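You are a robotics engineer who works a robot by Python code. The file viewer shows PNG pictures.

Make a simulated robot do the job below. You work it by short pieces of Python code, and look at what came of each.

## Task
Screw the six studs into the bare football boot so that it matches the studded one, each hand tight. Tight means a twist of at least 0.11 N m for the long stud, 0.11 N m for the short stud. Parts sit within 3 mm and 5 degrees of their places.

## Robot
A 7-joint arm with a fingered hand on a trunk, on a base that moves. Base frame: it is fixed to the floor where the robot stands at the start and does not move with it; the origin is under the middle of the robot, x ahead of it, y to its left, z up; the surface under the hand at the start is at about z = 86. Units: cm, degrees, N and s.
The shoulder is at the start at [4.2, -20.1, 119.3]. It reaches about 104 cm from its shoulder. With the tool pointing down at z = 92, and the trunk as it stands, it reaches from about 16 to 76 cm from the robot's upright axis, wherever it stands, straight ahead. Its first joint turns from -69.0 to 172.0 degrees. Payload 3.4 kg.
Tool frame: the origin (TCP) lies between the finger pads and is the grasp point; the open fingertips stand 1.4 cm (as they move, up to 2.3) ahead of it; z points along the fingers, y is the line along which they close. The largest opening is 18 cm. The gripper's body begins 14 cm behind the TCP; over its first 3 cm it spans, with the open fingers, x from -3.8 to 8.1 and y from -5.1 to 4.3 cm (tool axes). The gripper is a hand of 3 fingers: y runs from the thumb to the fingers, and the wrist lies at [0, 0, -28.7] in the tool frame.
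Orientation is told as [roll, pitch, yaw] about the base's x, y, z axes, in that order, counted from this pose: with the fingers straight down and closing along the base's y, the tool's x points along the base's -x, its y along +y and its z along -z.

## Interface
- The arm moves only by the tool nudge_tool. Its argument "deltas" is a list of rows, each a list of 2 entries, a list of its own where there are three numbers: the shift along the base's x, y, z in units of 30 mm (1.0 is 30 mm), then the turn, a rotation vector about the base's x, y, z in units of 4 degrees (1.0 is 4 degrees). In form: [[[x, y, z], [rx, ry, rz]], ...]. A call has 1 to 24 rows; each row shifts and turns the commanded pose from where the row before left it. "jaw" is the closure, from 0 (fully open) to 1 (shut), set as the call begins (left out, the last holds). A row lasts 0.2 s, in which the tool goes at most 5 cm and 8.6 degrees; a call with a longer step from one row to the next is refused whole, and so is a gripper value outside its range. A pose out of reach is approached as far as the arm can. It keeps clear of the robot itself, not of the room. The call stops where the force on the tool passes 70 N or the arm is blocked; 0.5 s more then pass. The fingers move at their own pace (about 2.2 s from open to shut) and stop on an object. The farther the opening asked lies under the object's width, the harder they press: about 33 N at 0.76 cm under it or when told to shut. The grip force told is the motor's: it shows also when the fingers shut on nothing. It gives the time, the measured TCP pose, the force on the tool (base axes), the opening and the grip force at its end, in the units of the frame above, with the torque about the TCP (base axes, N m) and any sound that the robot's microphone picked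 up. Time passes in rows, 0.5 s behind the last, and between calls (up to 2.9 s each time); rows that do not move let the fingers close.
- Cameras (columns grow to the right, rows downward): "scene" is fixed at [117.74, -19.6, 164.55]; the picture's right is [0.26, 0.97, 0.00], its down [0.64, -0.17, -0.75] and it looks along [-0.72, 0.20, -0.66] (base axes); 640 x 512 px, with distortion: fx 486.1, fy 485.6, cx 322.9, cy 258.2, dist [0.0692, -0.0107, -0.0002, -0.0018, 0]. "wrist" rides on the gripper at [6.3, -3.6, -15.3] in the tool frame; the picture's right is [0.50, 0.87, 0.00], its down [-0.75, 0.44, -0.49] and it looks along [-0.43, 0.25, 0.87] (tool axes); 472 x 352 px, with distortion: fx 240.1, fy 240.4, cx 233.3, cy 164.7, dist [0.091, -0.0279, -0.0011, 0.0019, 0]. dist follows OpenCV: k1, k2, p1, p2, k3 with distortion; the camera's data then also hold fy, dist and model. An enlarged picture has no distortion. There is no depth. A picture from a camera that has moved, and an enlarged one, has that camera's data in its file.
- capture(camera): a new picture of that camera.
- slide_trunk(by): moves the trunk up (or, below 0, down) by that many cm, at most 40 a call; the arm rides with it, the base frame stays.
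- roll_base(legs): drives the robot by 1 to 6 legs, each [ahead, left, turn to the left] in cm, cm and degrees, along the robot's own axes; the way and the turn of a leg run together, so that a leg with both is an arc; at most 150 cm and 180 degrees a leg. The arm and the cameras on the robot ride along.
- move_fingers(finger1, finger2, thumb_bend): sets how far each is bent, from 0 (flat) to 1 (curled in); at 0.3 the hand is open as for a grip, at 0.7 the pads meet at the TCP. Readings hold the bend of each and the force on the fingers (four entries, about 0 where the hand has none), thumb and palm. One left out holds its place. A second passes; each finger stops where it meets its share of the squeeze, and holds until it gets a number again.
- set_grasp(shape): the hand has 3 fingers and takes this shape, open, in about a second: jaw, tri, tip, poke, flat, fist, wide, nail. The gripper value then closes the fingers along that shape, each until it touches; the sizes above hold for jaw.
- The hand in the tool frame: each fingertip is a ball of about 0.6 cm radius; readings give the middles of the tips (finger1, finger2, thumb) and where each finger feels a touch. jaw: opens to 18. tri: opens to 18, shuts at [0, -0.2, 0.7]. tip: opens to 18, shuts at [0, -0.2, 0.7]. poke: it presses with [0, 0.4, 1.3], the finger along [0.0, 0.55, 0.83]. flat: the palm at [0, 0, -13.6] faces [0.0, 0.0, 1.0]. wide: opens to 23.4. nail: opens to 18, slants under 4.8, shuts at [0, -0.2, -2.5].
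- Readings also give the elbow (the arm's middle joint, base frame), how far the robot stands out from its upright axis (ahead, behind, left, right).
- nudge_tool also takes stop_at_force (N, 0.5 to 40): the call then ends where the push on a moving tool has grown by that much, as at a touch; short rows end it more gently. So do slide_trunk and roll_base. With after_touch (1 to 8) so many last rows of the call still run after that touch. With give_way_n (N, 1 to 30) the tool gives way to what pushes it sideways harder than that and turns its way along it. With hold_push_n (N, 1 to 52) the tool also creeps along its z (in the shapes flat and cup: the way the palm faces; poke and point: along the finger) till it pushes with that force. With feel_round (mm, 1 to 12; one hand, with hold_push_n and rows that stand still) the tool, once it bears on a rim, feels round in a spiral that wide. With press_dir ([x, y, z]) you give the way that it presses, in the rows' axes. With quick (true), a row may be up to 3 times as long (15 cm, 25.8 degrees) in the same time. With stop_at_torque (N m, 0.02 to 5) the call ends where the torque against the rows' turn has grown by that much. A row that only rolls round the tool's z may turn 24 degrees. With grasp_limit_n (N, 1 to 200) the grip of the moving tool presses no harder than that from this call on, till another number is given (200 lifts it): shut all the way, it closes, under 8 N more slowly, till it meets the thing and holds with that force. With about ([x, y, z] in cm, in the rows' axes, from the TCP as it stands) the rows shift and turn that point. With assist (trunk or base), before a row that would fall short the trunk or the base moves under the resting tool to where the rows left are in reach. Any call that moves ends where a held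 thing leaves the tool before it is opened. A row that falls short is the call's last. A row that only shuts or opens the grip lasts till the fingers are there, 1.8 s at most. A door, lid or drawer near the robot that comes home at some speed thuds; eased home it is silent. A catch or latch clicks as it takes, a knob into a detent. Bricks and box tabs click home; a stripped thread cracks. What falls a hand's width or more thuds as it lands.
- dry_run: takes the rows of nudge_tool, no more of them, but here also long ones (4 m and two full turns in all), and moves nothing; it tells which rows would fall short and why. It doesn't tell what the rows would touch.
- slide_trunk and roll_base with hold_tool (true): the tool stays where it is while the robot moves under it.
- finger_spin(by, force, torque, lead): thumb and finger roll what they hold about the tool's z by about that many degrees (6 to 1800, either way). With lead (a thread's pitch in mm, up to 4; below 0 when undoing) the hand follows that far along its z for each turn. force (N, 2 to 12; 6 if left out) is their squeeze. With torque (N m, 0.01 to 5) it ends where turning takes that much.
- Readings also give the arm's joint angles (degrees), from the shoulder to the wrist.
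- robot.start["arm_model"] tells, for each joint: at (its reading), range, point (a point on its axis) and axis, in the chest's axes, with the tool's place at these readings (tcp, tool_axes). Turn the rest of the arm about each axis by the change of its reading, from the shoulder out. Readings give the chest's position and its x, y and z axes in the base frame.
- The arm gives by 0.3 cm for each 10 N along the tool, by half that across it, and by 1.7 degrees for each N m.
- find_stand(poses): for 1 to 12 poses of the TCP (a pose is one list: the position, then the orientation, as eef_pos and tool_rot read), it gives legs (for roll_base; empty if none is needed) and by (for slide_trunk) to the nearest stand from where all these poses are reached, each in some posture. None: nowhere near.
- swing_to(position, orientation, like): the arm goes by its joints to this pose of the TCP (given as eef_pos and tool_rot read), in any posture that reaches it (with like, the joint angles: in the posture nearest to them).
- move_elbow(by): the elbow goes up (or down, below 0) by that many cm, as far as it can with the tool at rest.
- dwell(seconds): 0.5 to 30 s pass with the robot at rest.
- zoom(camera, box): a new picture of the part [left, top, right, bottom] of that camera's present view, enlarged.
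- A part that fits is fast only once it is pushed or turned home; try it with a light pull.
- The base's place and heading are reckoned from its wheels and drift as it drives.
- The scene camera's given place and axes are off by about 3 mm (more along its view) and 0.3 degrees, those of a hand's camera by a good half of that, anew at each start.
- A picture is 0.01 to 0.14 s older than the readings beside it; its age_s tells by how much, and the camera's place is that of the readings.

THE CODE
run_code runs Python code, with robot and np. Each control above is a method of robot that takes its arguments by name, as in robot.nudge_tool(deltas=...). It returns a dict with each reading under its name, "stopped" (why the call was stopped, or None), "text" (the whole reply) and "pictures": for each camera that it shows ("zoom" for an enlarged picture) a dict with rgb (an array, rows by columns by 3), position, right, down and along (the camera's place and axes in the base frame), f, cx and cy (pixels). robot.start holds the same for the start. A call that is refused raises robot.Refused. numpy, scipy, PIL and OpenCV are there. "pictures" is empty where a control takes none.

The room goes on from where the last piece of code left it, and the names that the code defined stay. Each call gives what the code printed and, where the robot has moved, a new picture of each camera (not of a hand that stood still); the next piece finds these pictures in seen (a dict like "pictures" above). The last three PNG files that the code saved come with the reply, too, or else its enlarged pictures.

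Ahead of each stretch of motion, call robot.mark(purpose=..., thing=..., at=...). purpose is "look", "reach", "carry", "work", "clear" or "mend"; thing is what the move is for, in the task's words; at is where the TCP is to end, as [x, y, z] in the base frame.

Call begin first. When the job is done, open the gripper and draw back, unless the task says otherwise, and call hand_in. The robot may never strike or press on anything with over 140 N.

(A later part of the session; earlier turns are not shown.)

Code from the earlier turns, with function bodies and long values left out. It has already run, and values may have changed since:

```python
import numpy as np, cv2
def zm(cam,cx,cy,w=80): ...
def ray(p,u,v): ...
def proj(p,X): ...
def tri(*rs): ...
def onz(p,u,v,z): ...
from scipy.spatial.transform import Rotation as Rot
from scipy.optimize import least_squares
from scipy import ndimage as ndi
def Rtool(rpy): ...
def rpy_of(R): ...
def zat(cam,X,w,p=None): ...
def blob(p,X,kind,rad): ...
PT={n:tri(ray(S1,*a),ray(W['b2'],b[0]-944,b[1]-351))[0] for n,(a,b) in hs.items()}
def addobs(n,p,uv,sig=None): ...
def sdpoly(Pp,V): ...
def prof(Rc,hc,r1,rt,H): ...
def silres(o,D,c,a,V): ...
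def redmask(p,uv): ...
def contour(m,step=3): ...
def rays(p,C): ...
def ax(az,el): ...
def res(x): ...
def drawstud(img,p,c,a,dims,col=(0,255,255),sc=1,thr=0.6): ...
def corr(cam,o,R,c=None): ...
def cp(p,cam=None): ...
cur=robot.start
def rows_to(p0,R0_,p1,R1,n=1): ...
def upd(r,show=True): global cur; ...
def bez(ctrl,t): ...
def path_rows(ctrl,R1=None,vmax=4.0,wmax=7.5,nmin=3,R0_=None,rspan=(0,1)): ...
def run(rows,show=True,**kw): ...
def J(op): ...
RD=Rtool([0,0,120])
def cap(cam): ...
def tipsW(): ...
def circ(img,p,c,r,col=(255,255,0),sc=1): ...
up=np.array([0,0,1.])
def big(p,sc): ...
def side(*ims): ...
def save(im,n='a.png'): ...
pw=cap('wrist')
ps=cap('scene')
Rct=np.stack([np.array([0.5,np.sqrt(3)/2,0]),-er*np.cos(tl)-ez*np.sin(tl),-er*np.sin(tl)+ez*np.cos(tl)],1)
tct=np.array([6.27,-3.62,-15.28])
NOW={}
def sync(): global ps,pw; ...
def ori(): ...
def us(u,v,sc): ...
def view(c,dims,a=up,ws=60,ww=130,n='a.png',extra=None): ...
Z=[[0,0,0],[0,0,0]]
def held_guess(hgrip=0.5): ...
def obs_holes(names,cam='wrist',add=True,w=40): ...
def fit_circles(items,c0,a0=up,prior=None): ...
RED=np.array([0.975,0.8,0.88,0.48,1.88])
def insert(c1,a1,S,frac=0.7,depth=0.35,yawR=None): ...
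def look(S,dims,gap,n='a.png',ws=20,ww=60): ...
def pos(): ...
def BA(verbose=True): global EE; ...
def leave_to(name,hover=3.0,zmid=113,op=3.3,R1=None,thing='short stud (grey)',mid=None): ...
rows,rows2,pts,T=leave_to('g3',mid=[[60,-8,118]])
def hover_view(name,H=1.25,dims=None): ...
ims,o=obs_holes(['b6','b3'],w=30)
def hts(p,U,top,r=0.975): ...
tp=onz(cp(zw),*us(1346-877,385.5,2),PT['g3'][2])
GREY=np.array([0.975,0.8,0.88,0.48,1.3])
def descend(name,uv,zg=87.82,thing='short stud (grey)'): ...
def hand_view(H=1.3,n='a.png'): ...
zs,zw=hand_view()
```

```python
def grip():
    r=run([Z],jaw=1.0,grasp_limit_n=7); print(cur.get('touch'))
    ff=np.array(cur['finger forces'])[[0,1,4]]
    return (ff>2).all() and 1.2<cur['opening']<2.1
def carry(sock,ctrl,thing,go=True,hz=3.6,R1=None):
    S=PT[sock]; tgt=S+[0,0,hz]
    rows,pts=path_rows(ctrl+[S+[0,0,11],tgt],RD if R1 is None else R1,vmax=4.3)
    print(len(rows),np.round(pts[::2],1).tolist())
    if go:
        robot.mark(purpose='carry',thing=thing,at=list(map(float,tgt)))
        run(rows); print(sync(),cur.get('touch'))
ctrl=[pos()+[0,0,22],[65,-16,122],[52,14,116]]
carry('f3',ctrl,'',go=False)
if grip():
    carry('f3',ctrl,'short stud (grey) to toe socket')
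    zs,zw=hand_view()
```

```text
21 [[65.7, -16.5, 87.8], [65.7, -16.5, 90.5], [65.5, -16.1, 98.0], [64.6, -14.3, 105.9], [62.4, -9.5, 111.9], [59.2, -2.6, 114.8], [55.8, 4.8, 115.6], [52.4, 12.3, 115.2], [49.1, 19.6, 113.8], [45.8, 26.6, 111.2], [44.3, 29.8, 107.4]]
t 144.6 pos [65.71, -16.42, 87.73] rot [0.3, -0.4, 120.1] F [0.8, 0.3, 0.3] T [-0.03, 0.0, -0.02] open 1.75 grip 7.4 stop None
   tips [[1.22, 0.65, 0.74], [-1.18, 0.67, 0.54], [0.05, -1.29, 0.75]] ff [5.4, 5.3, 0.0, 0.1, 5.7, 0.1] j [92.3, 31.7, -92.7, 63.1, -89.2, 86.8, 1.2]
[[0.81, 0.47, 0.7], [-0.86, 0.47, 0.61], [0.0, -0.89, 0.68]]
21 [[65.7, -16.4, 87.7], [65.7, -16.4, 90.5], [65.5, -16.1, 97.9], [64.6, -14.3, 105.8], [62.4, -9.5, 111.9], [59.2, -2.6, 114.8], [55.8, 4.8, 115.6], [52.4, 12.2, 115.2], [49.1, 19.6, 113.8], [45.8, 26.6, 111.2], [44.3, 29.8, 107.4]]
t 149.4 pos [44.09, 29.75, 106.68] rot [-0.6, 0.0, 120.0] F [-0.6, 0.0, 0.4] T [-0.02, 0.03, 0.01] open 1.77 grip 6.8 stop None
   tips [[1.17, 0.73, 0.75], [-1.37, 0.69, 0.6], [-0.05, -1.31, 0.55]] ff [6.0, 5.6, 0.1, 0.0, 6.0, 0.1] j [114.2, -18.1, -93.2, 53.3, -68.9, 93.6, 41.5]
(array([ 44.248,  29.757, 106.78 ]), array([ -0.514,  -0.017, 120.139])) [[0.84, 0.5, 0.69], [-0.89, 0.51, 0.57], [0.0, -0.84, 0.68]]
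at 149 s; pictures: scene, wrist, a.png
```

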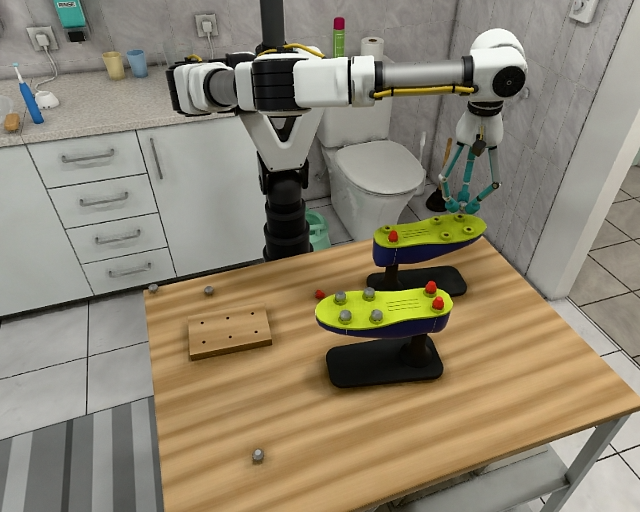

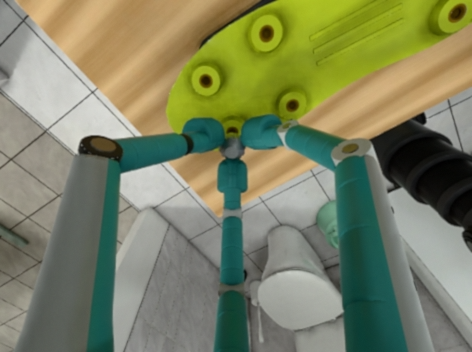

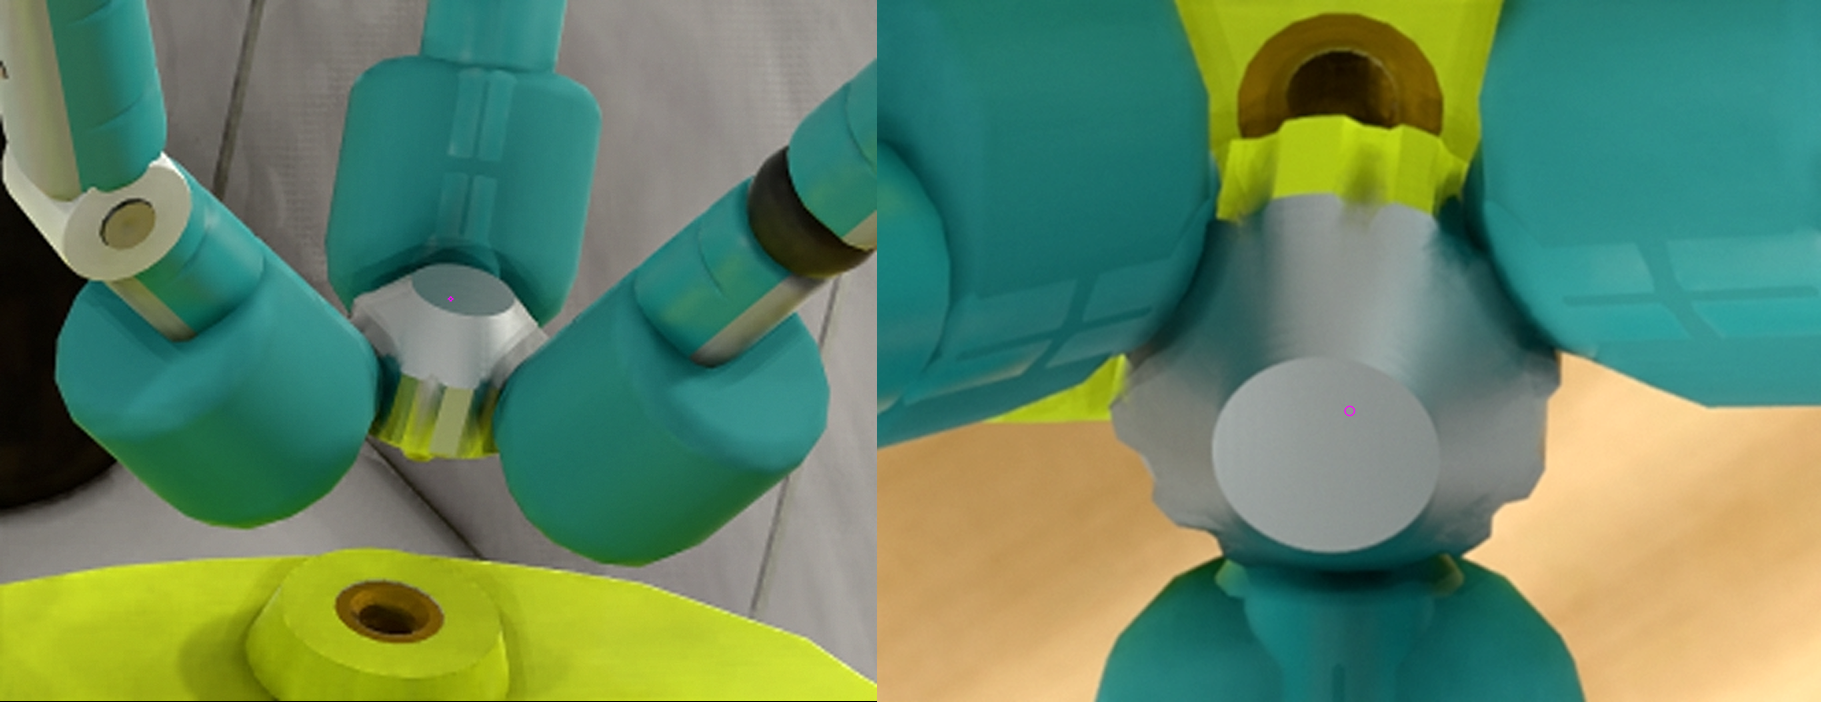

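```python
_cp=cp
def cp(p,cam=None):
    q=_cp(p,cam)
    k=tuple(p['position'])
    if q['cam']=='wrist' and k in EE:
        e=EE[k]; R=Rot.from_rotvec(e[:3]).as_matrix()
        q.update(position=q['position']+e[3:],right=R@q['right'],down=R@q['down'],along=R@q['along'])
    return q
def refine_now():
    k=tuple(pw['position']); e=EE[k]; R=Rot.from_rotvec(e[:3]).as_matrix()
    Rcam=R@np.stack([pw['right'],pw['down'],pw['along']],1)
    NOW['R']=Rot.from_matrix(Rcam@Rct.T).as_matrix(); NOW['p']=pw['position']+e[3:]-NOW['R']@tct; NOW['ref']=cur['clock']
    print('refined',NOW['p'],rpy_of(NOW['R']),'e',np.degrees(e[:3]),e[3:])
def pos():
    e=np.array(cur['eef_pos'],float)
    if NOW.get('ref')==cur['clock']: return NOW['p'].copy()
    return (NOW['p']+e)/2 if NOW.get('t')==cur['clock'] else e
def blob(p,X,kind,rad):
    u,v=proj(p,X)[0]; im=cv2.GaussianBlur(p['rgb'].astype(float),(0,0),0.8)
    dep=(np.array(X)-p['position'])@p['along']; r=rad*p['f']/dep
    yy,xx=np.mgrid[:im.shape[0],:im.shape[1]]
    if rad>0.4:
        win=(xx-u)**2+(yy-v)**2<(1.9*r)**2
        m=(im[...,0]>im[...,1]*1.06)&win
        m=ndi.binary_closing(m,iterations=2)
        m|=((im.sum(-1)<70)&((xx-u)**2+(yy-v)**2<(0.8*r)**2))
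    else:
        g=im[...,1]; win=(xx-u)**2+(yy-v)**2<(2.2*r)**2
        hi=np.percentile(g[win],75); lo=np.percentile(g[win],6); m=(g<lo+0.55*(hi-lo))&win
    m=ndi.binary_fill_holes(m); lab,n=ndi.label(m)
    sz=ndi.sum(m,lab,range(1,n+1)); mm=lab==1+int(np.argmax(sz))
    cs,_=cv2.findContours(mm.astype(np.uint8),cv2.RETR_EXTERNAL,cv2.CHAIN_APPROX_NONE)
    hull=cv2.convexHull(max(cs,key=len)); M=cv2.moments(hull); e=cv2.fitEllipse(hull)
    return np.array([M['m10']/M['m00'],M['m01']/M['m00']]),np.array(e[1])*dep/p['f']
ims,o=obs_holes(['f1','f2','f4'],w=36)
addobs('f3',zw,us(1340-877,106,2),0.001)
s=BA(); refine_now()
def fit_held(zs,zw,H,top_s,top_w,ribs_w,low_w=(),ribs_s=(),low_s=()):
    S_=lambda U:[us(u,v,1.37) for u,v in U]; W_=lambda U:[us(u-877,v,2) for u,v in U]
    items=[(zw,W_([top_w]),0,H),(zw,W_(ribs_w),0.975,0.8)]
    if top_s is not None: items.append((zs,S_([top_s]),0,H))
    if len(low_w): items.append((zw,W_(low_w),0.975,0.08))
    if len(ribs_s): items.append((zs,S_(ribs_s),0.975,0.8))
    if len(low_s): items.append((zs,S_(low_s),0.975,0.08))
    c0=pos()+ori()@np.array([0,0,1.3])
    c1,a1,f=fit_circles(items,c0)
    print('c',c1,'a',a1,'tilt',np.degrees(np.arccos(a1[2])),'res',np.std(f),'in tool',ori().T@(c1-pos()))
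    ims=[]; dims=GREY if H<1.5 else RED
    for z,sc in ((zs,1.37),(zw,2)):
        im=np.clip(big(z,sc)*1.3,0,255).astype(np.uint8); drawstud(im,cp(z),c1,a1,dims,sc=sc,thr=0.5); ims.append(im)
    save(side(*ims)); return c1,a1
c1,a1=fit_held(zs,zw,1.3,(463,290),(1326,454),[(1275,198),(1338,194),(1400,203),(1432,215),(1112,402),(1118,437),(1153,495),(1178,524),(1530,498),(1545,465),(1560,385),(1495,540)],[(1275,120),(1342,115),(1402,126)],[(447,388),(470,389)],[(438,452),(462,456)])
save(side(*ims),'b.png')
```

```text
f1 [242.629 178.171] [237.432 174.916] [0.967 1.09 ]
f2 [239.188 175.243] [235.642 174.295] [1.026 1.18 ]
f4 [236.094 173.574] [235.493 173.862] [1.016 1.086]
b2 [ 46.411 -21.396  87.968] [0.061 0.056 0.096]
b3 [ 46.465 -16.201  87.968] [0.057 0.05  0.096]
b4 [ 51.57  -26.645  87.967] [0.065 0.063 0.097]
b5 [ 51.621 -21.449  87.967] [0.06  0.057 0.096]
b6 [ 51.666 -16.255  87.968] [0.056 0.051 0.096]
f1 [ 43.802  24.689 103.094] [0.04  0.041 0.083]
f2 [ 49.199  24.342 103.092] [0.039 0.041 0.083]
f3 [ 44.232  29.875 103.093] [0.044 0.046 0.083]
f4 [ 48.728  29.592 103.093] [0.042 0.046 0.083]
g1 [ 32.101 -36.339  87.764] [0.117 0.079 0.109]
g2 [ 35.936 -24.553  87.764] [0.101 0.063 0.109]
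g3 [ 65.715 -16.569  87.764] [0.061 0.057 0.108]
g4 [ 76.803 -19.791  87.764] [0.07  0.068 0.109]
h1 [ 44.007  13.645 103.092] [0.034 0.035 0.082]
h2 [ 47.803  13.407 103.091] [0.035 0.035 0.083]
r1 [28.521 14.35  88.398] [0.061 0.048 0.111]
cal [ 0.175 -0.221 -0.193] [-0.02  -0.004 -0.151] [ 0.009 -0.082 -0.083] [ 0.05  -0.179 -0.139] rms 0.2858876835934023 max 1.4983506966771327
refined [ 44.254  29.762 106.754] [ -0.523  -0.019 120.148] e [ 0.007 -0.007  0.009] [ 0.005  0.004 -0.025]
c [ 44.186  29.825 105.46 ] a [-0.037  0.088  0.995] tilt 5.47056340490833 res 0.007772088769702307 in tool [-0.088  0.039  1.294]
at 149 s; pictures: a.png, b.png
```

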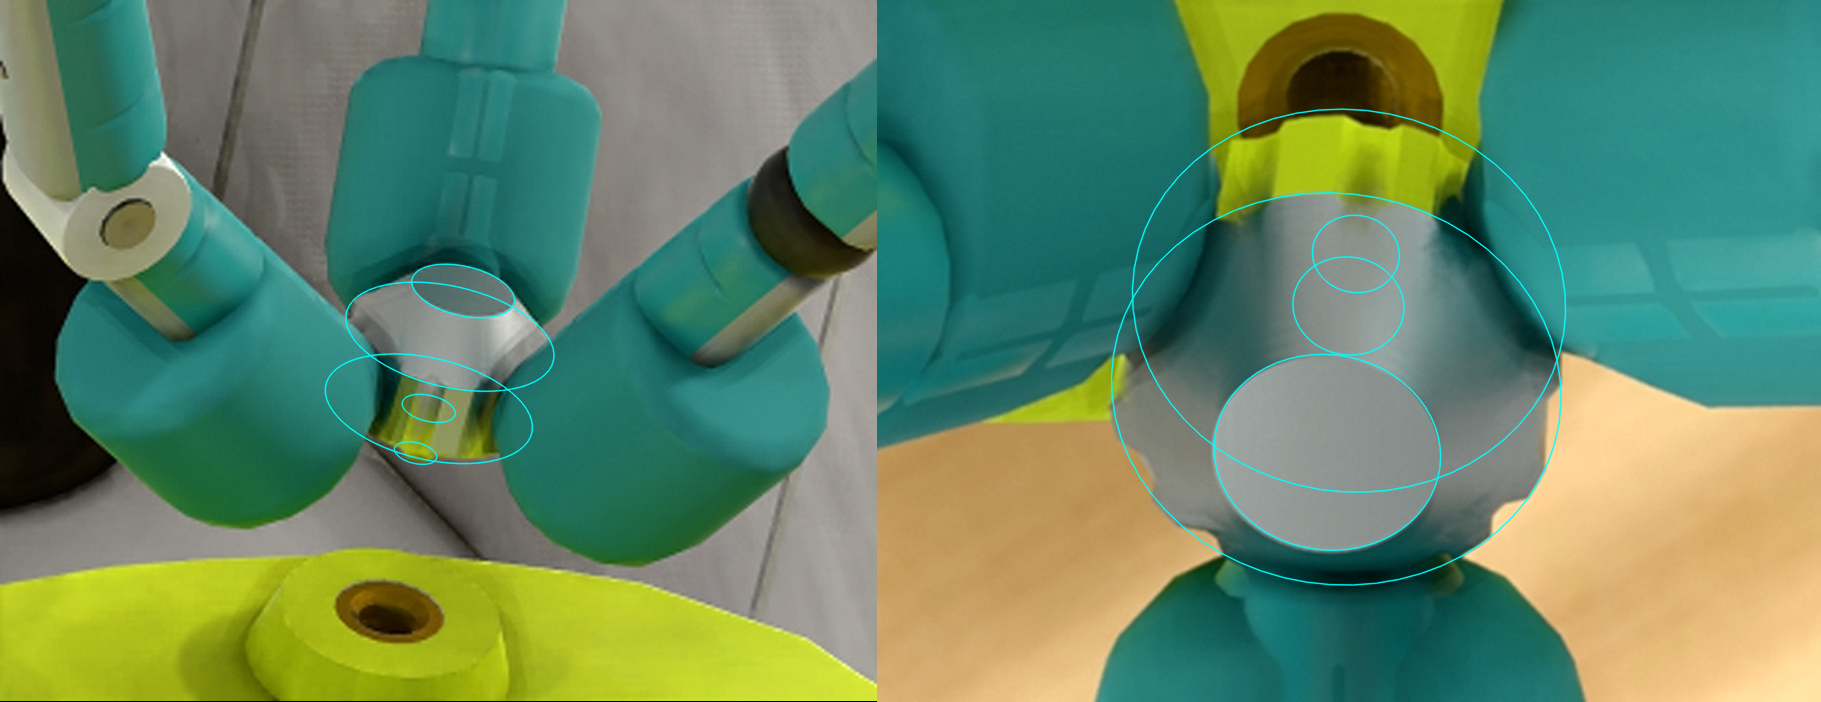

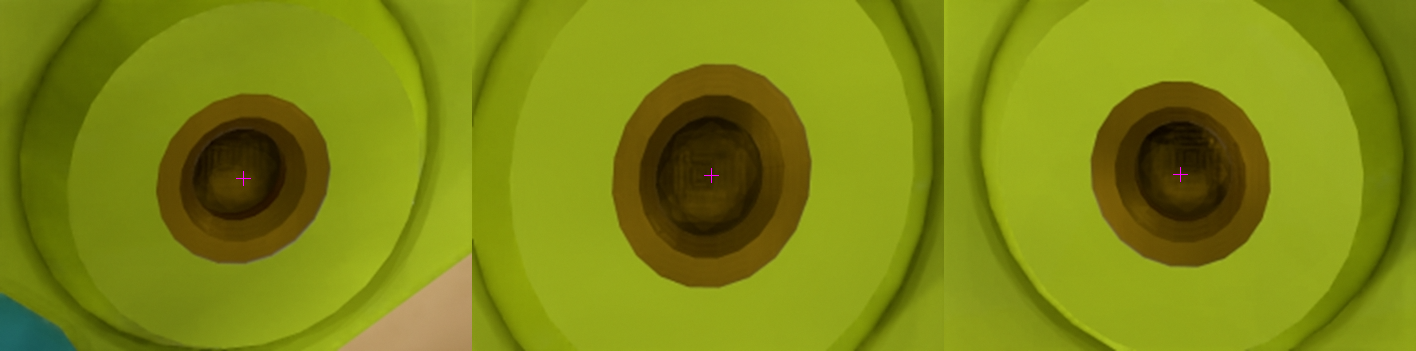

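```python
a_t=ori().T@a1
ct=insert(c1,a1,PT['f3'],frac=0.9)
zs,zw=look(PT['f3'],GREY,0.35)
```

```text
t 153.4 pos [44.28, 29.62, 104.7] rot [-0.9, -4.9, 120.2] F [-2.1, -1.3, 2.3] T [0.0, 0.03, 0.01] open 1.74 grip 7.1 stop stopped in row 16: the force on the tool changed by as much as was asked; the commanded pose now lies on the row's line, as far along as the tool got
   tips [[1.17, 0.73, 0.75], [-1.37, 0.69, 0.6], [-0.1, -1.27, 0.75]] ff [6.5, 6.2, 0.1, 0.1, 5.2, 0.1] j [110.7, -14.5, -92.6, 57.7, -69.3, 89.1, 42.2]
tip rel socket [-0.006 -0.039 -0.203] rot [ -1.004  -4.791 120.208] [[0.74, 0.53, 0.73], [-0.89, 0.53, 0.53], [0.05, -0.9, 0.64]]
at 153 s; pictures: scene, wrist, a.png
```

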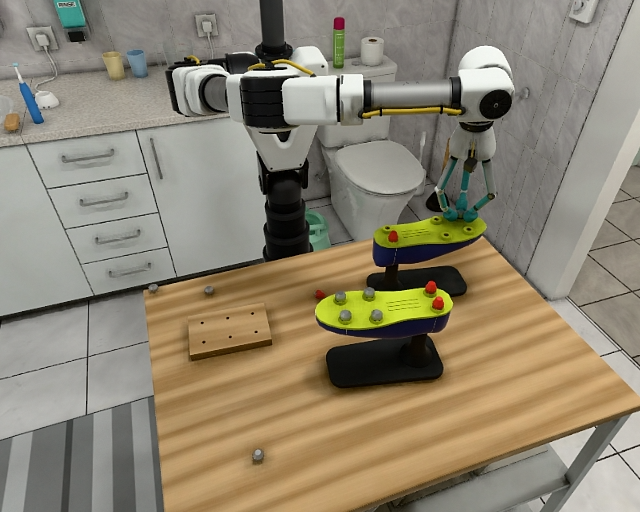

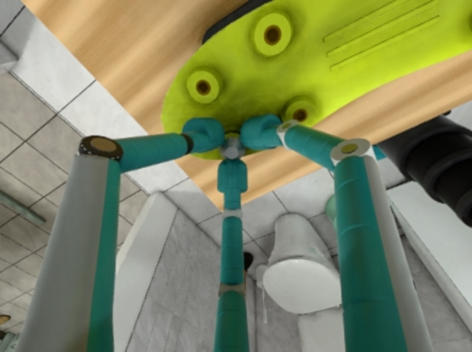

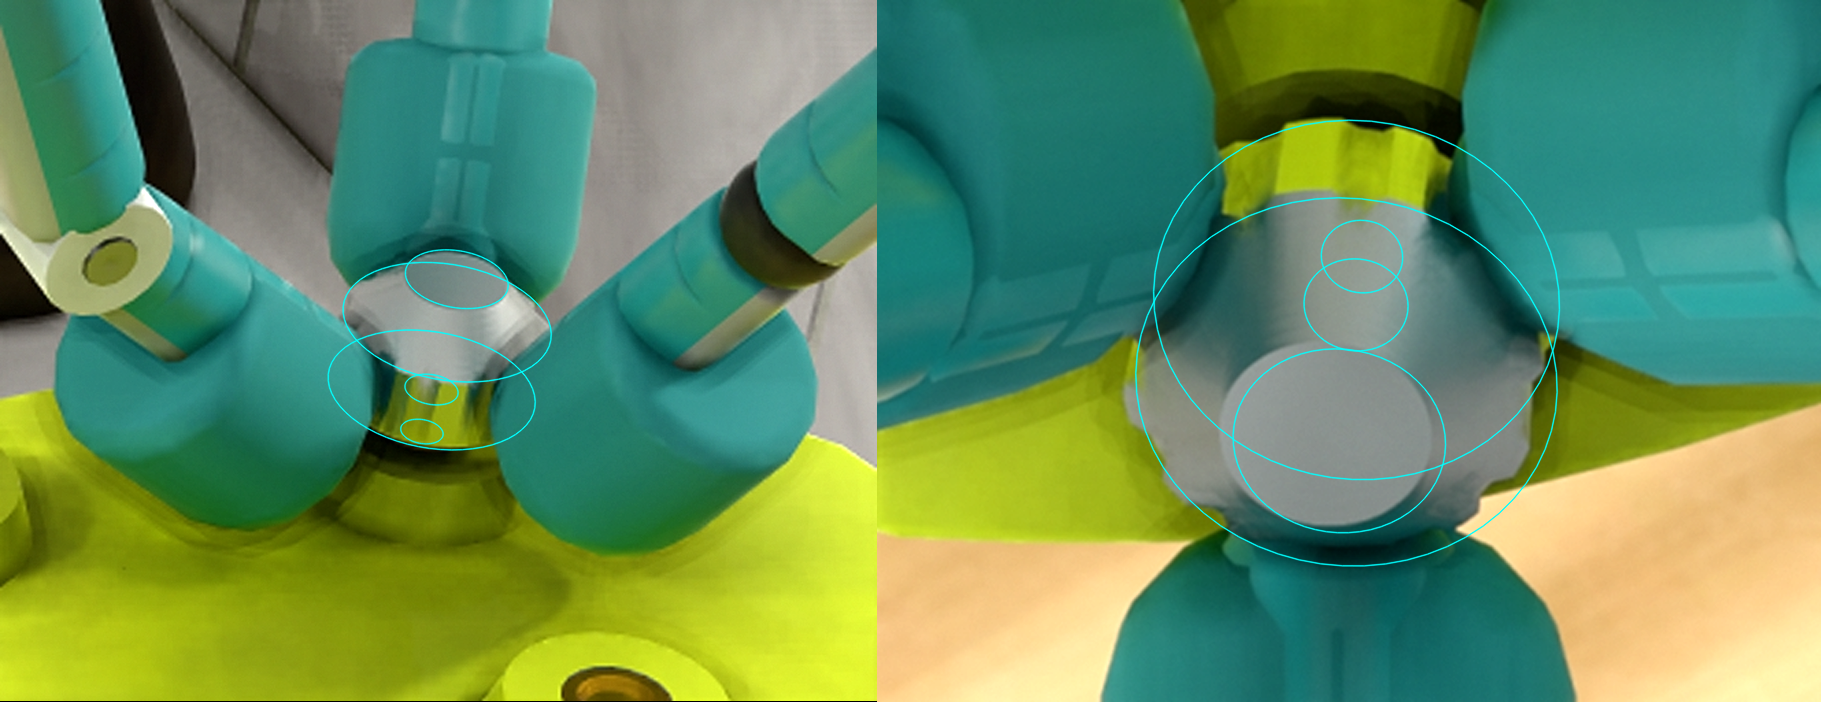

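```python
def first_stroke(ct,a_t,deg=115):
    ab=ori()@(ct+a_t*1.0)
    n=int(np.ceil(deg/8.0))+1; w=np.ones(n); w[0]=w[-1]=0.5; w=w/w.sum()*deg
    rows=[[[0,0,float(-0.08*x/360/3)],[0,0,float(-x/4)]] for x in w]
    return run(rows,about=list(map(float,ab)),stop_at_torque=0.16)
robot.mark(purpose='work',thing='screw in the short stud (grey)',at=list(map(float,PT['f3']+[0,0,1.35])))
r=first_stroke(ct,a_t); print(cur.get('touch')); print(sync())
zs,zw=look(PT['f3'],GREY,0.33)
```

```text
t 157.1 pos [43.91, 29.81, 104.42] rot [-1.0, -4.9, 4.9] F [0.5, -1.3, 2.0] T [-0.04, 0.0, 0.03] open 1.77 grip 7.3 stop None
   tips [[1.09, 0.6, 0.57], [-1.32, 0.73, 0.77], [-0.04, -1.39, 0.61]] ff [5.7, 5.6, 0.0, 0.0, 6.9, 0.0] j [120.2, -18.5, -103.3, 58.9, -62.1, 84.8, 158.7]
[[0.79, 0.43, 0.68], [-0.93, 0.54, 0.6], [0.01, -1.08, 0.7]]
(array([ 44.203,  29.872, 104.71 ]), array([-0.959, -4.948,  4.931]))
at 157 s; pictures: scene, wrist, a.png
```

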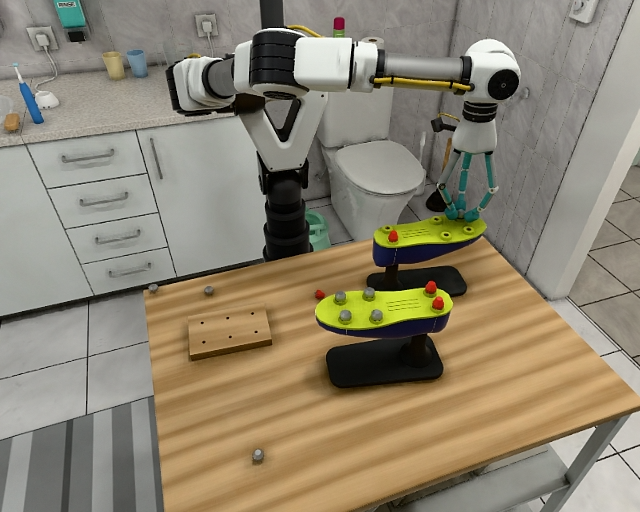

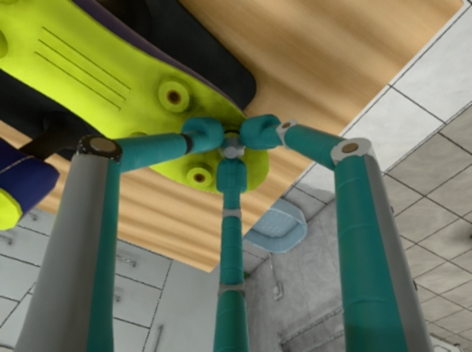

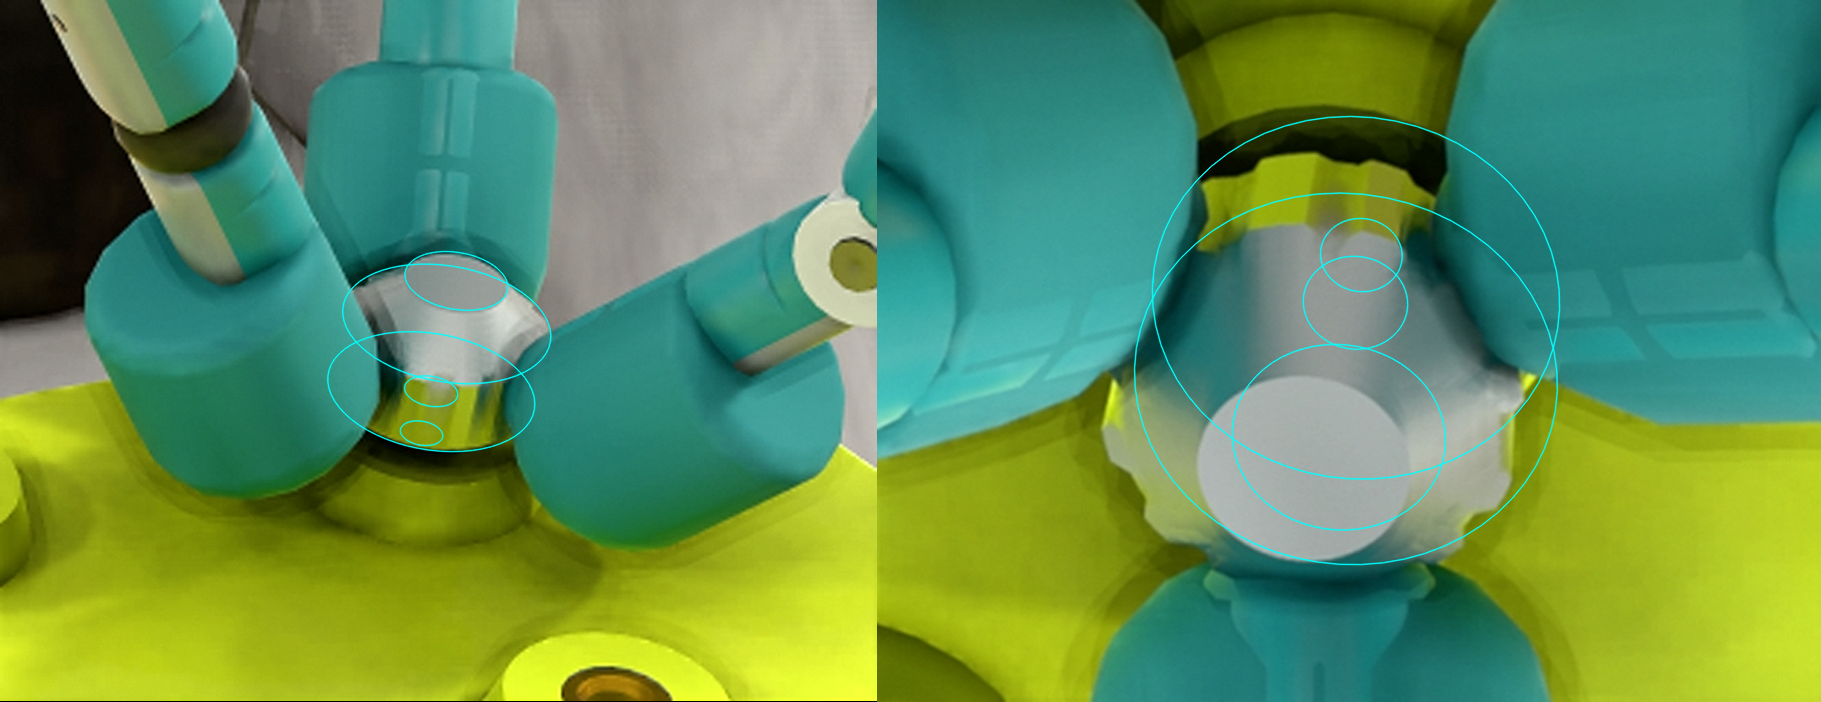

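```python
def register(names,manual=(),show=False):
    k=tuple(pw['position']); EE.pop(k,None)
    ims,o=obs_holes(names,add=False,w=44)
    obs=[(n,z,c) for n,(z,c) in o.items()]+list(manual)
    def f(e):
        EE[k]=e; r=[]
        for n,z,c in obs:
            X=PT[n] if isinstance(n,str) else n
            r+=list((proj(cp(z),X)[0]-c)/z['f']/0.0006)
        return np.r_[r,e[:3]/np.radians(0.07),e[3:]/0.08]
    s=least_squares(f,np.zeros(6),loss='soft_l1'); EE[k]=s.x; print('reg res',np.round(s.fun,1)); refine_now()
    if show and ims: save(side(*ims),'b.png')
def back_stroke(S,dz=1.72,yaw=120,op=2.7):
    tgt=S+[0,0,dz]
    rows,pts=path_rows([tgt],Rtool([0,0,yaw]),wmax=8.4)
    run([Z]+rows,jaw=J(op)); print(sync())
register(['f1','f4'],show=True)
back_stroke(PT['f3'])
register(['f2','f4'])
zs,zw=look(PT['f3'],GREY,0.33)
```

```text
f1 [210.618 196.386] [235.335 174.086] [0.933 1.097]
f4 [216.212 194.606] [235.963 175.681] [0.799 1.029]
reg res [ 0.1  0.  -0.  -0.1  0.1  0.4  0.1 -2.2  0.7 -1.2]
refined [ 44.022  29.928 104.611] [-0.949 -4.923  4.934] e [0.008 0.026 0.004] [-0.173  0.053 -0.096]
t 161.9 pos [44.11, 29.89, 104.68] rot [0.0, 0.2, 120.2] F [0.7, -0.2, 0.7] T [-0.03, -0.01, 0.0] open 2.78 grip 0.0 stop None
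   tips [[1.85, 0.95, 0.62], [-1.71, 0.89, 0.66], [0.06, -1.9, 0.67]] ff [0.0, 0.0, 0.0, 0.0, 0.0, 0.0] j [112.3, -18.6, -93.8, 53.4, -70.0, 92.9, 41.7]
(array([ 44.162,  29.895, 104.816]), array([  0.036,   0.145, 120.152]))
f2 [247.126 184.961] [235.483 174.189] [1.019 1.181]
f4 [245.507 184.517] [235.585 174.021] [1.01  1.078]
reg res [-0.1  0.1  0.  -0.2  0.1 -0.2 -0.1  0.9  0.3 -0.5]
refined [ 44.241  29.924 104.775] [  0.022   0.148 120.146] e [ 0.005 -0.014 -0.006] [ 0.075  0.027 -0.04 ]
at 162 s; pictures: scene, wrist, b.png, a.png
```

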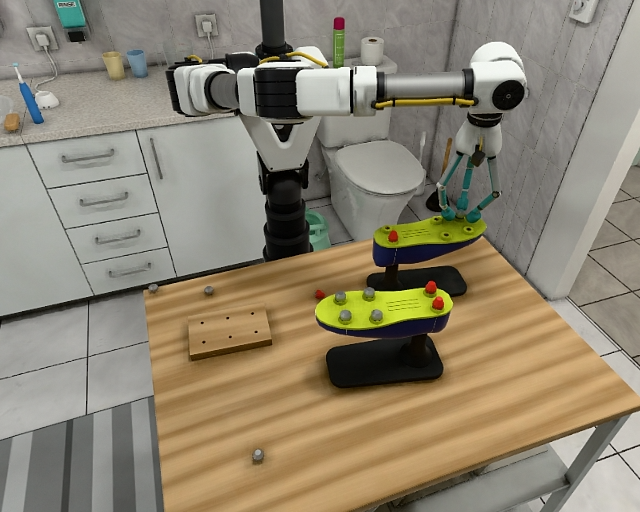

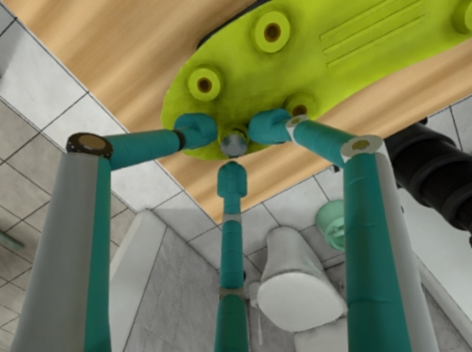

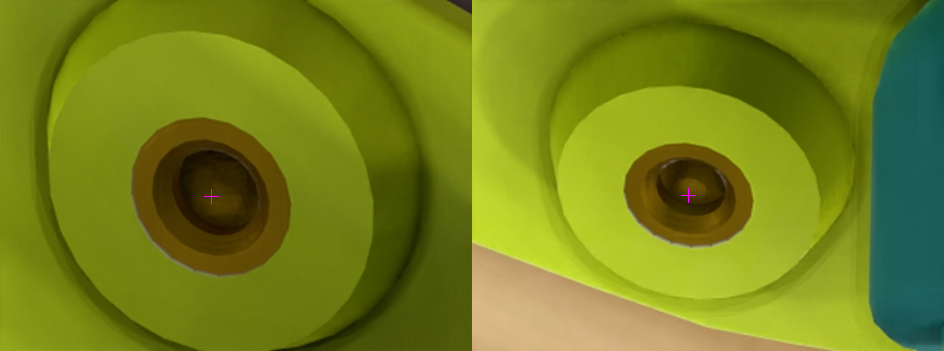

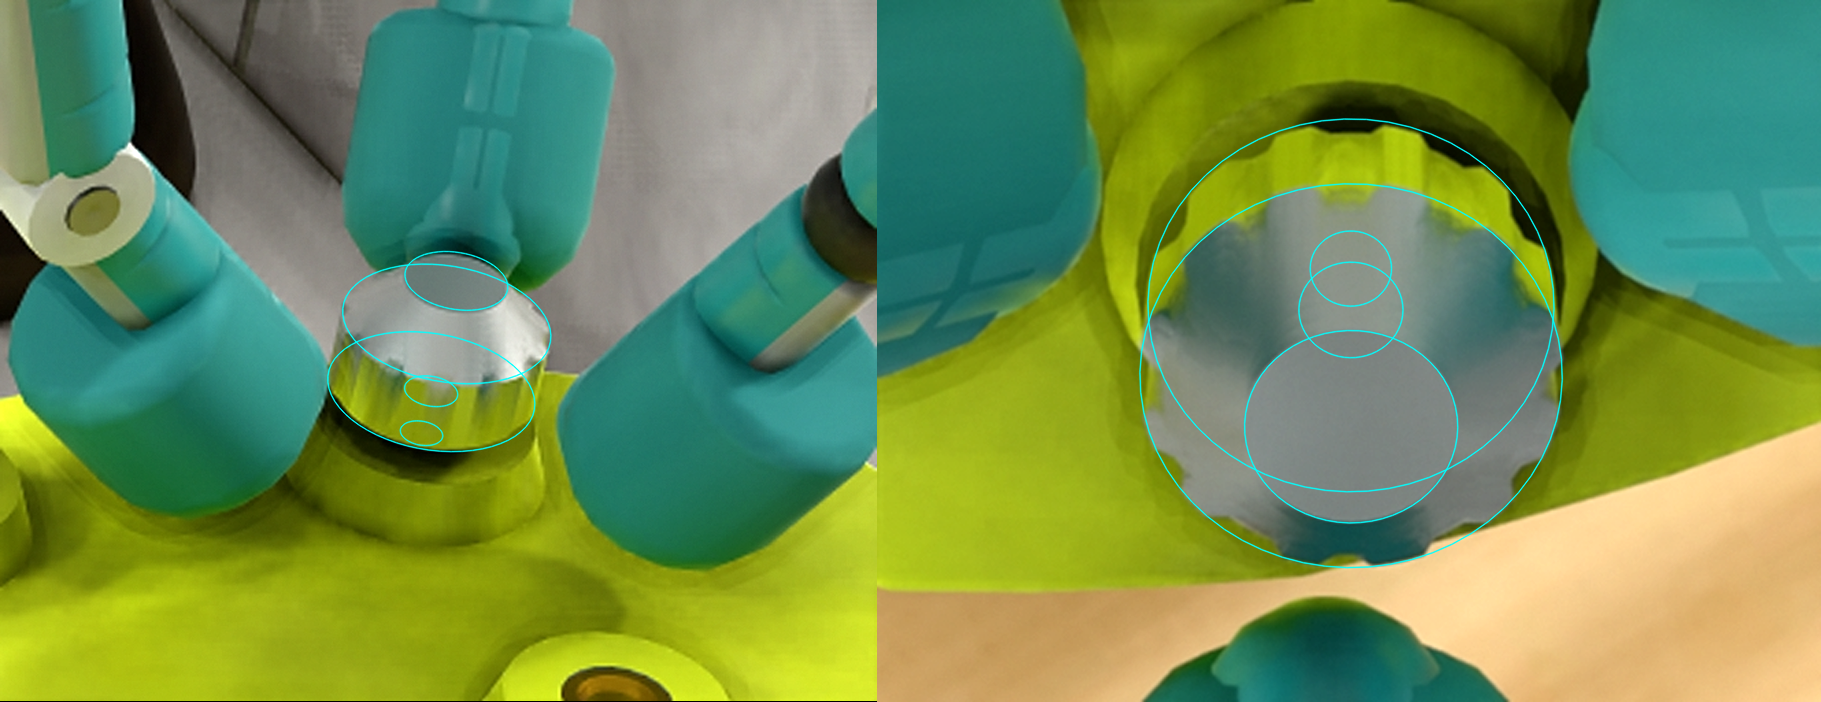

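```python
def spin(by=1800):
    r=upd(robot.finger_spin(by=by,force=6,torque=0.16,lead=0.8))
    print([l for l in r['text'].split('\n') if any(k in l for k in('rolled','strokes','stopped','sound','heard'))]); print(sync())
spin()
zs,zw=look(PT['f3'],GREY,0.0)
```

```text
t 222.1 pos [44.04, 29.86, 104.46] rot [-0.8, -0.7, 9.7] F [-0.2, 0.3, -0.9] T [-0.01, -0.02, 0.01] open 2.44 grip 0.0 stop None
   tips [[1.61, 0.88, 0.75], [-1.57, 0.93, 0.68], [-0.03, -1.73, 0.68]] ff [0.0, 0.0, 0.0, 0.0, 0.0, 0.0] j [114.6, -18.8, -97.6, 54.1, -66.5, 90.7, 151.9]
['fingers rolled: 1010.0', 'strokes: 7']
(array([ 44.274,  29.829, 104.42 ]), array([-0.86 , -0.827,  9.735]))
at 222 s; pictures: scene, wrist, a.png
```

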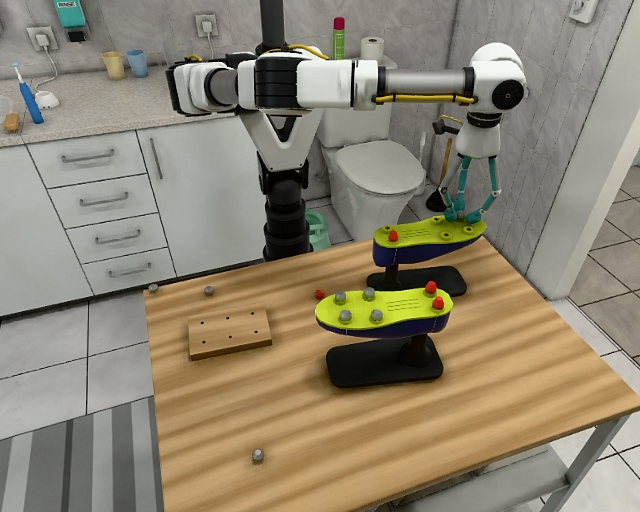

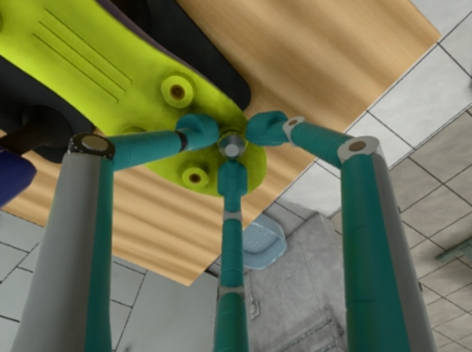

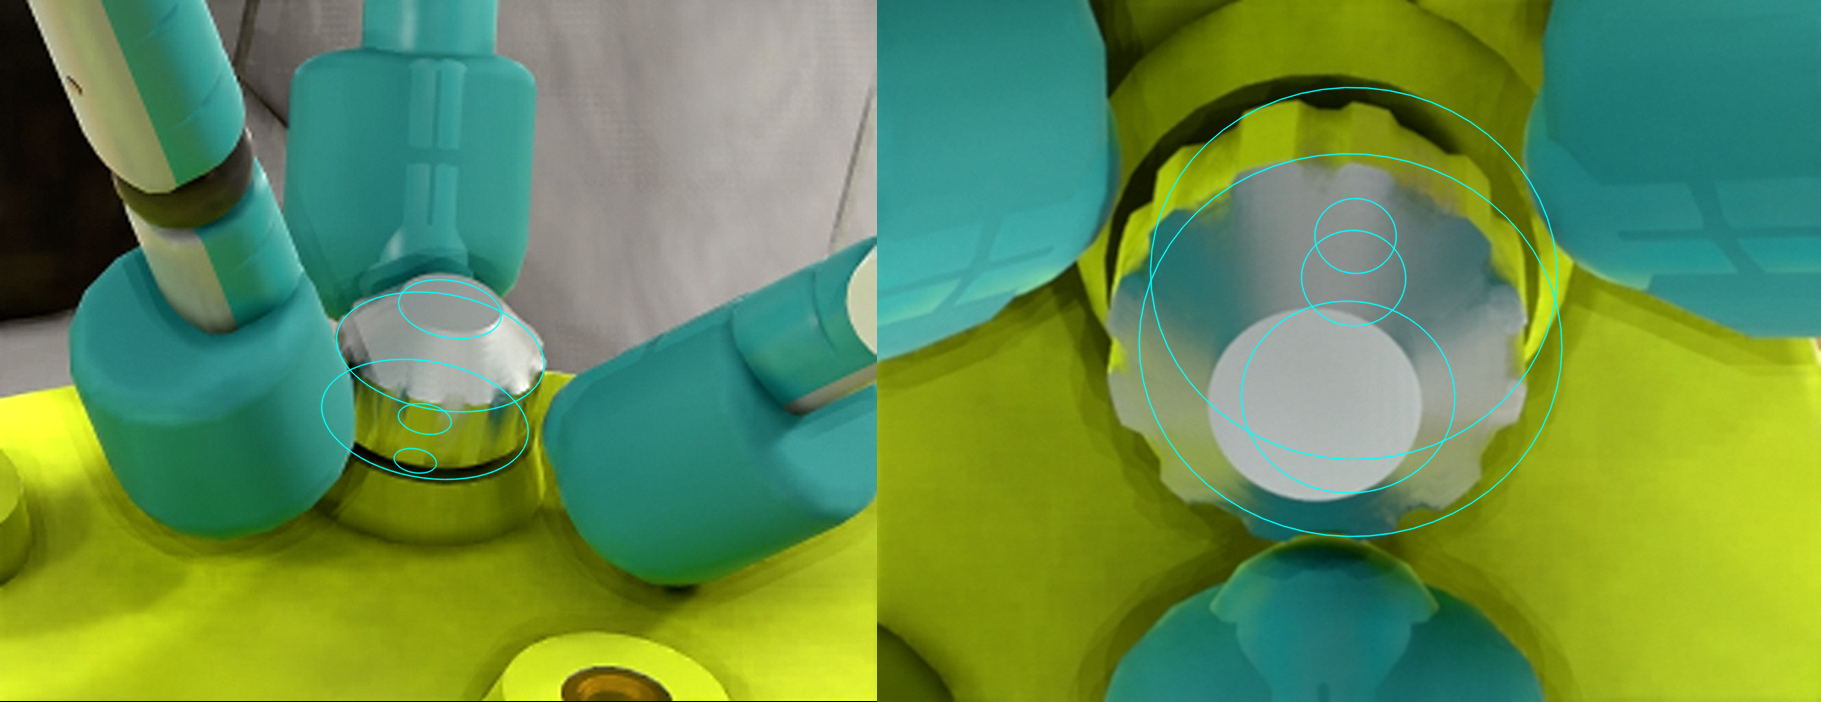

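```python
print(cur['text'][-260:])
spin(900)
zs,zw=look(PT['f3'],GREY,0.0)
```

```text
eft (down, up): [-29.8, 24.4]
robot x, y, heading: [-0.32, -0.09, -0.4]
stands out: [54.6, 25.5, 34.9, 27.6]
chest position: [0.75, 0.05, 119.6]
chest axes: [[0.9981, 0.0, -0.062], [0.0, 1.0, 0.0001], [0.062, -0.0001, 0.9981]]
fingers rolled: 1010.0
strokes: 7
t 267.2 pos [44.19, 29.96, 104.24] rot [-1.7, -0.8, 27.0] F [0.6, -0.6, -0.8] T [-0.02, -0.03, 0.02] open 2.47 grip 0.0 stop the twist at the wrist rose to the torque asked for
   tips [[1.7, 0.89, 0.7], [-1.64, 1.05, 0.73], [-0.05, -1.91, 0.83]] ff [0.0, 0.0, 0.0, 0.0, 0.0, 0.0] j [113.6, -19.2, -96.1, 53.9, -69.1, 91.8, 135.1]
['fingers rolled: 333.0', 'strokes: 5', 'stopped: the twist at the wrist rose to the torque asked for']
(array([ 44.28 ,  29.926, 104.173]), array([-1.695, -0.753, 27.085]))
at 267 s; pictures: scene, wrist, a.png
```

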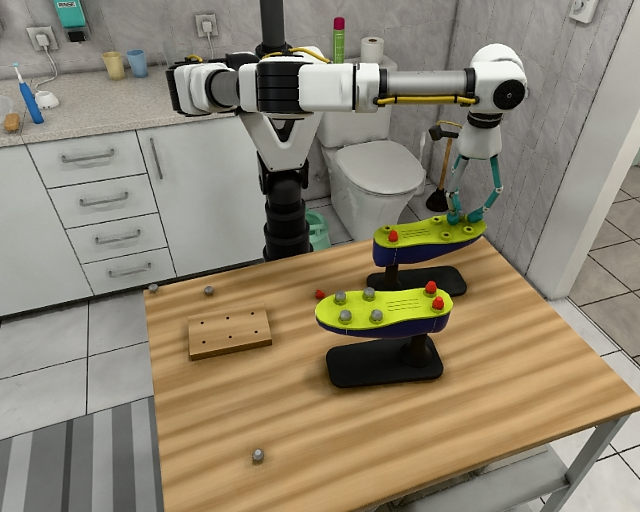

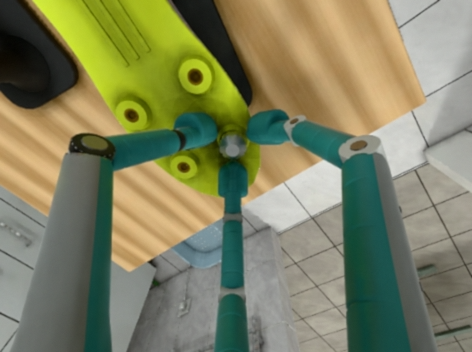

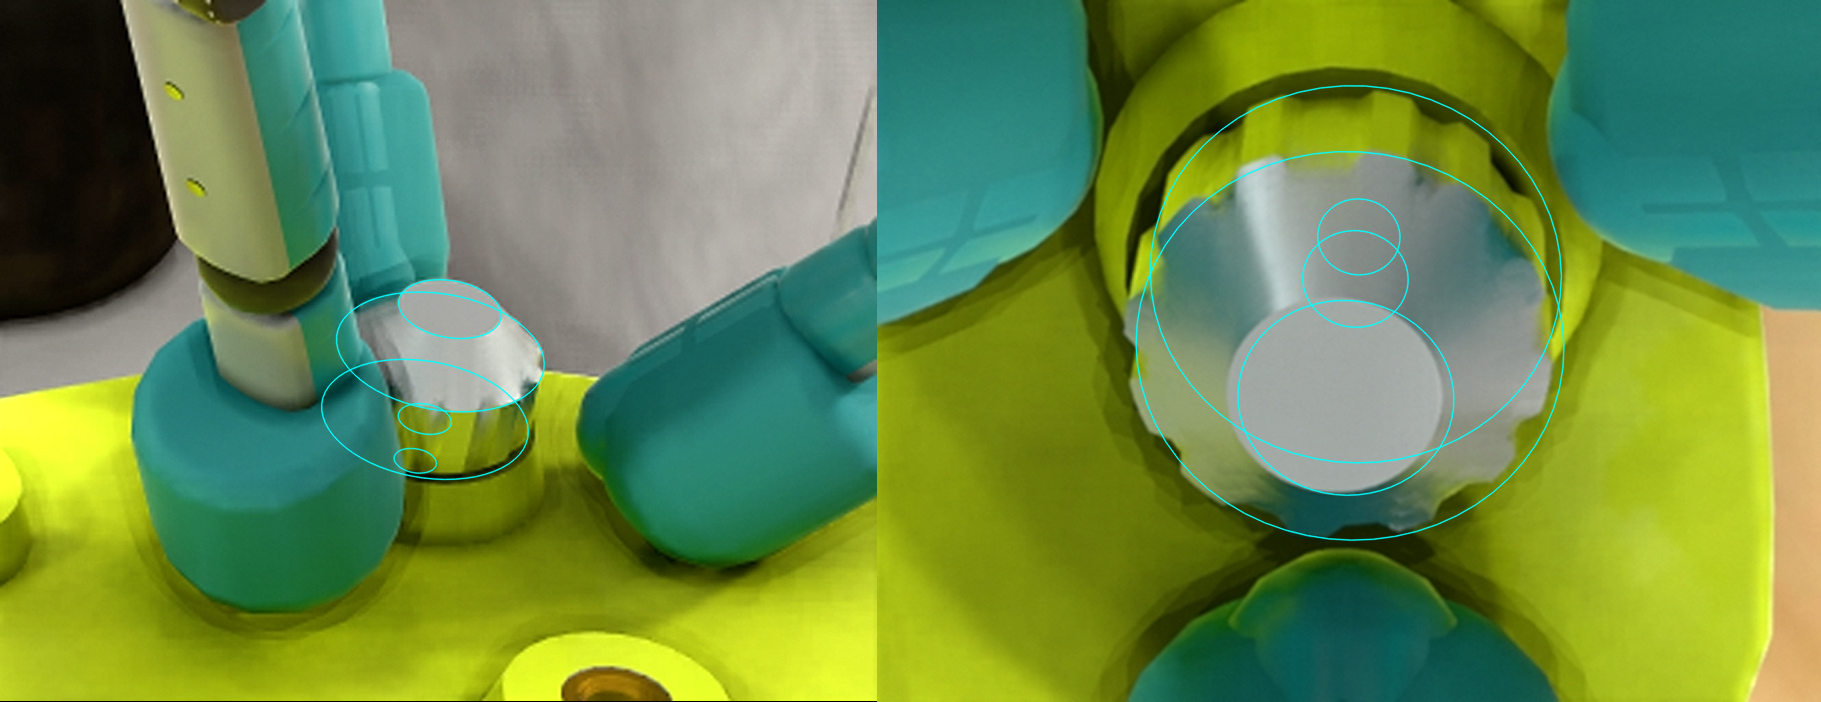

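```python
def go_stud(name,mid,zmid=113,R1=None,thing='short stud (grey)',hover=3.0,op=3.3):
    R1=RD if R1 is None else R1
    T=np.array([PT[name][0],PT[name][1],87.8+hover]); p=pos()
    rows,pts=path_rows([p+[0,0,12]]+mid+[[T[0],T[1],zmid+4],T+[0,0,8],T],R1,vmax=4.5,wmax=8.2,rspan=(0.05,0.9))
    print(len(rows),np.round(pts,1).tolist())
    dr=robot.dry_run(deltas=rows[:24])['text']; print(dr[:200])
    return rows,T
def do_go(rows,T,thing='short stud (grey)',op=3.3):
    robot.mark(purpose='reach',thing=thing,at=list(map(float,T)))
    run(rows,jaw=J(op),grasp_limit_n=7); print(sync())
rows,T=go_stud('g4',[[62,3,122]])
```

```text
21 [[44.2, 29.9, 104.2], [44.3, 29.9, 104.9], [44.6, 29.3, 107.0], [45.9, 27.4, 109.7], [47.9, 24.3, 112.0], [50.2, 20.9, 113.6], [52.5, 17.4, 114.7], [54.8, 13.9, 115.5], [57.2, 10.2, 115.9], [59.6, 6.6, 115.9], [61.9, 3.0, 115.7], [64.3, -0.6, 115.1], [66.6, -4.2, 114.1], [68.9, -7.6, 112.7], [71.0, -10.9, 110.8], [72.9, -13.8, 108.3], [74.6, -16.3, 105.1], [75.8, -18.2, 101.4], [76.5, -19.3, 97.3], [76.8, -19.7, 93.7], [76.8, -19.8, 91.5], [76.8, -19.8, 90.8]]
every row is in reach
fingertips at the last pose, as now bent (base frame): [[76.8, -21.9, 90.0], [75.1, -19.1, 90.0], [78.4, -19.0, 89.9]]
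at 267 s; pictures: scene, wrist
```

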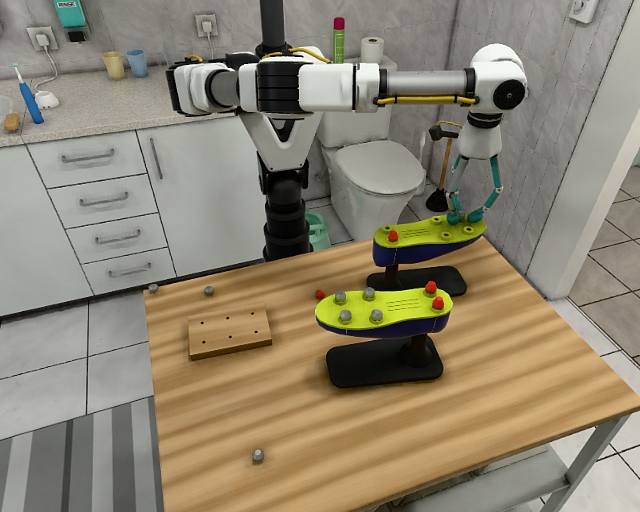

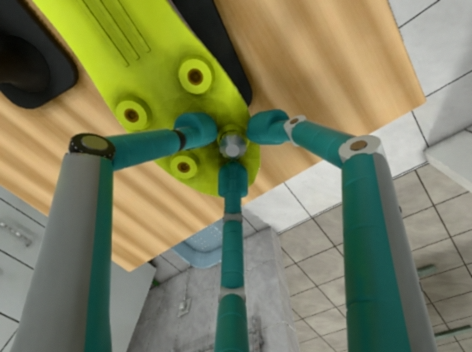

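```python
do_go(rows,T)
zs,zw=hover_view('g4')
```

```text
t 271.9 pos [76.76, -19.89, 90.72] rot [-0.7, 0.2, 120.0] F [0.4, 0.0, 0.4] T [0.02, 0.02, 0.02] open 3.14 grip 0.2 stop None
   tips [[2.04, 1.11, 0.62], [-1.95, 1.1, 0.72], [-0.04, -2.2, 0.79]] ff [0.1, 0.0, 0.0, 0.1, 0.0, 0.0] j [94.6, 12.5, -96.4, 16.3, -83.9, 88.5, -26.2]
(array([ 76.939, -19.957,  90.713]), array([ -0.642,   0.345, 119.927]))
at 272 s; pictures: scene, wrist, a.png
```

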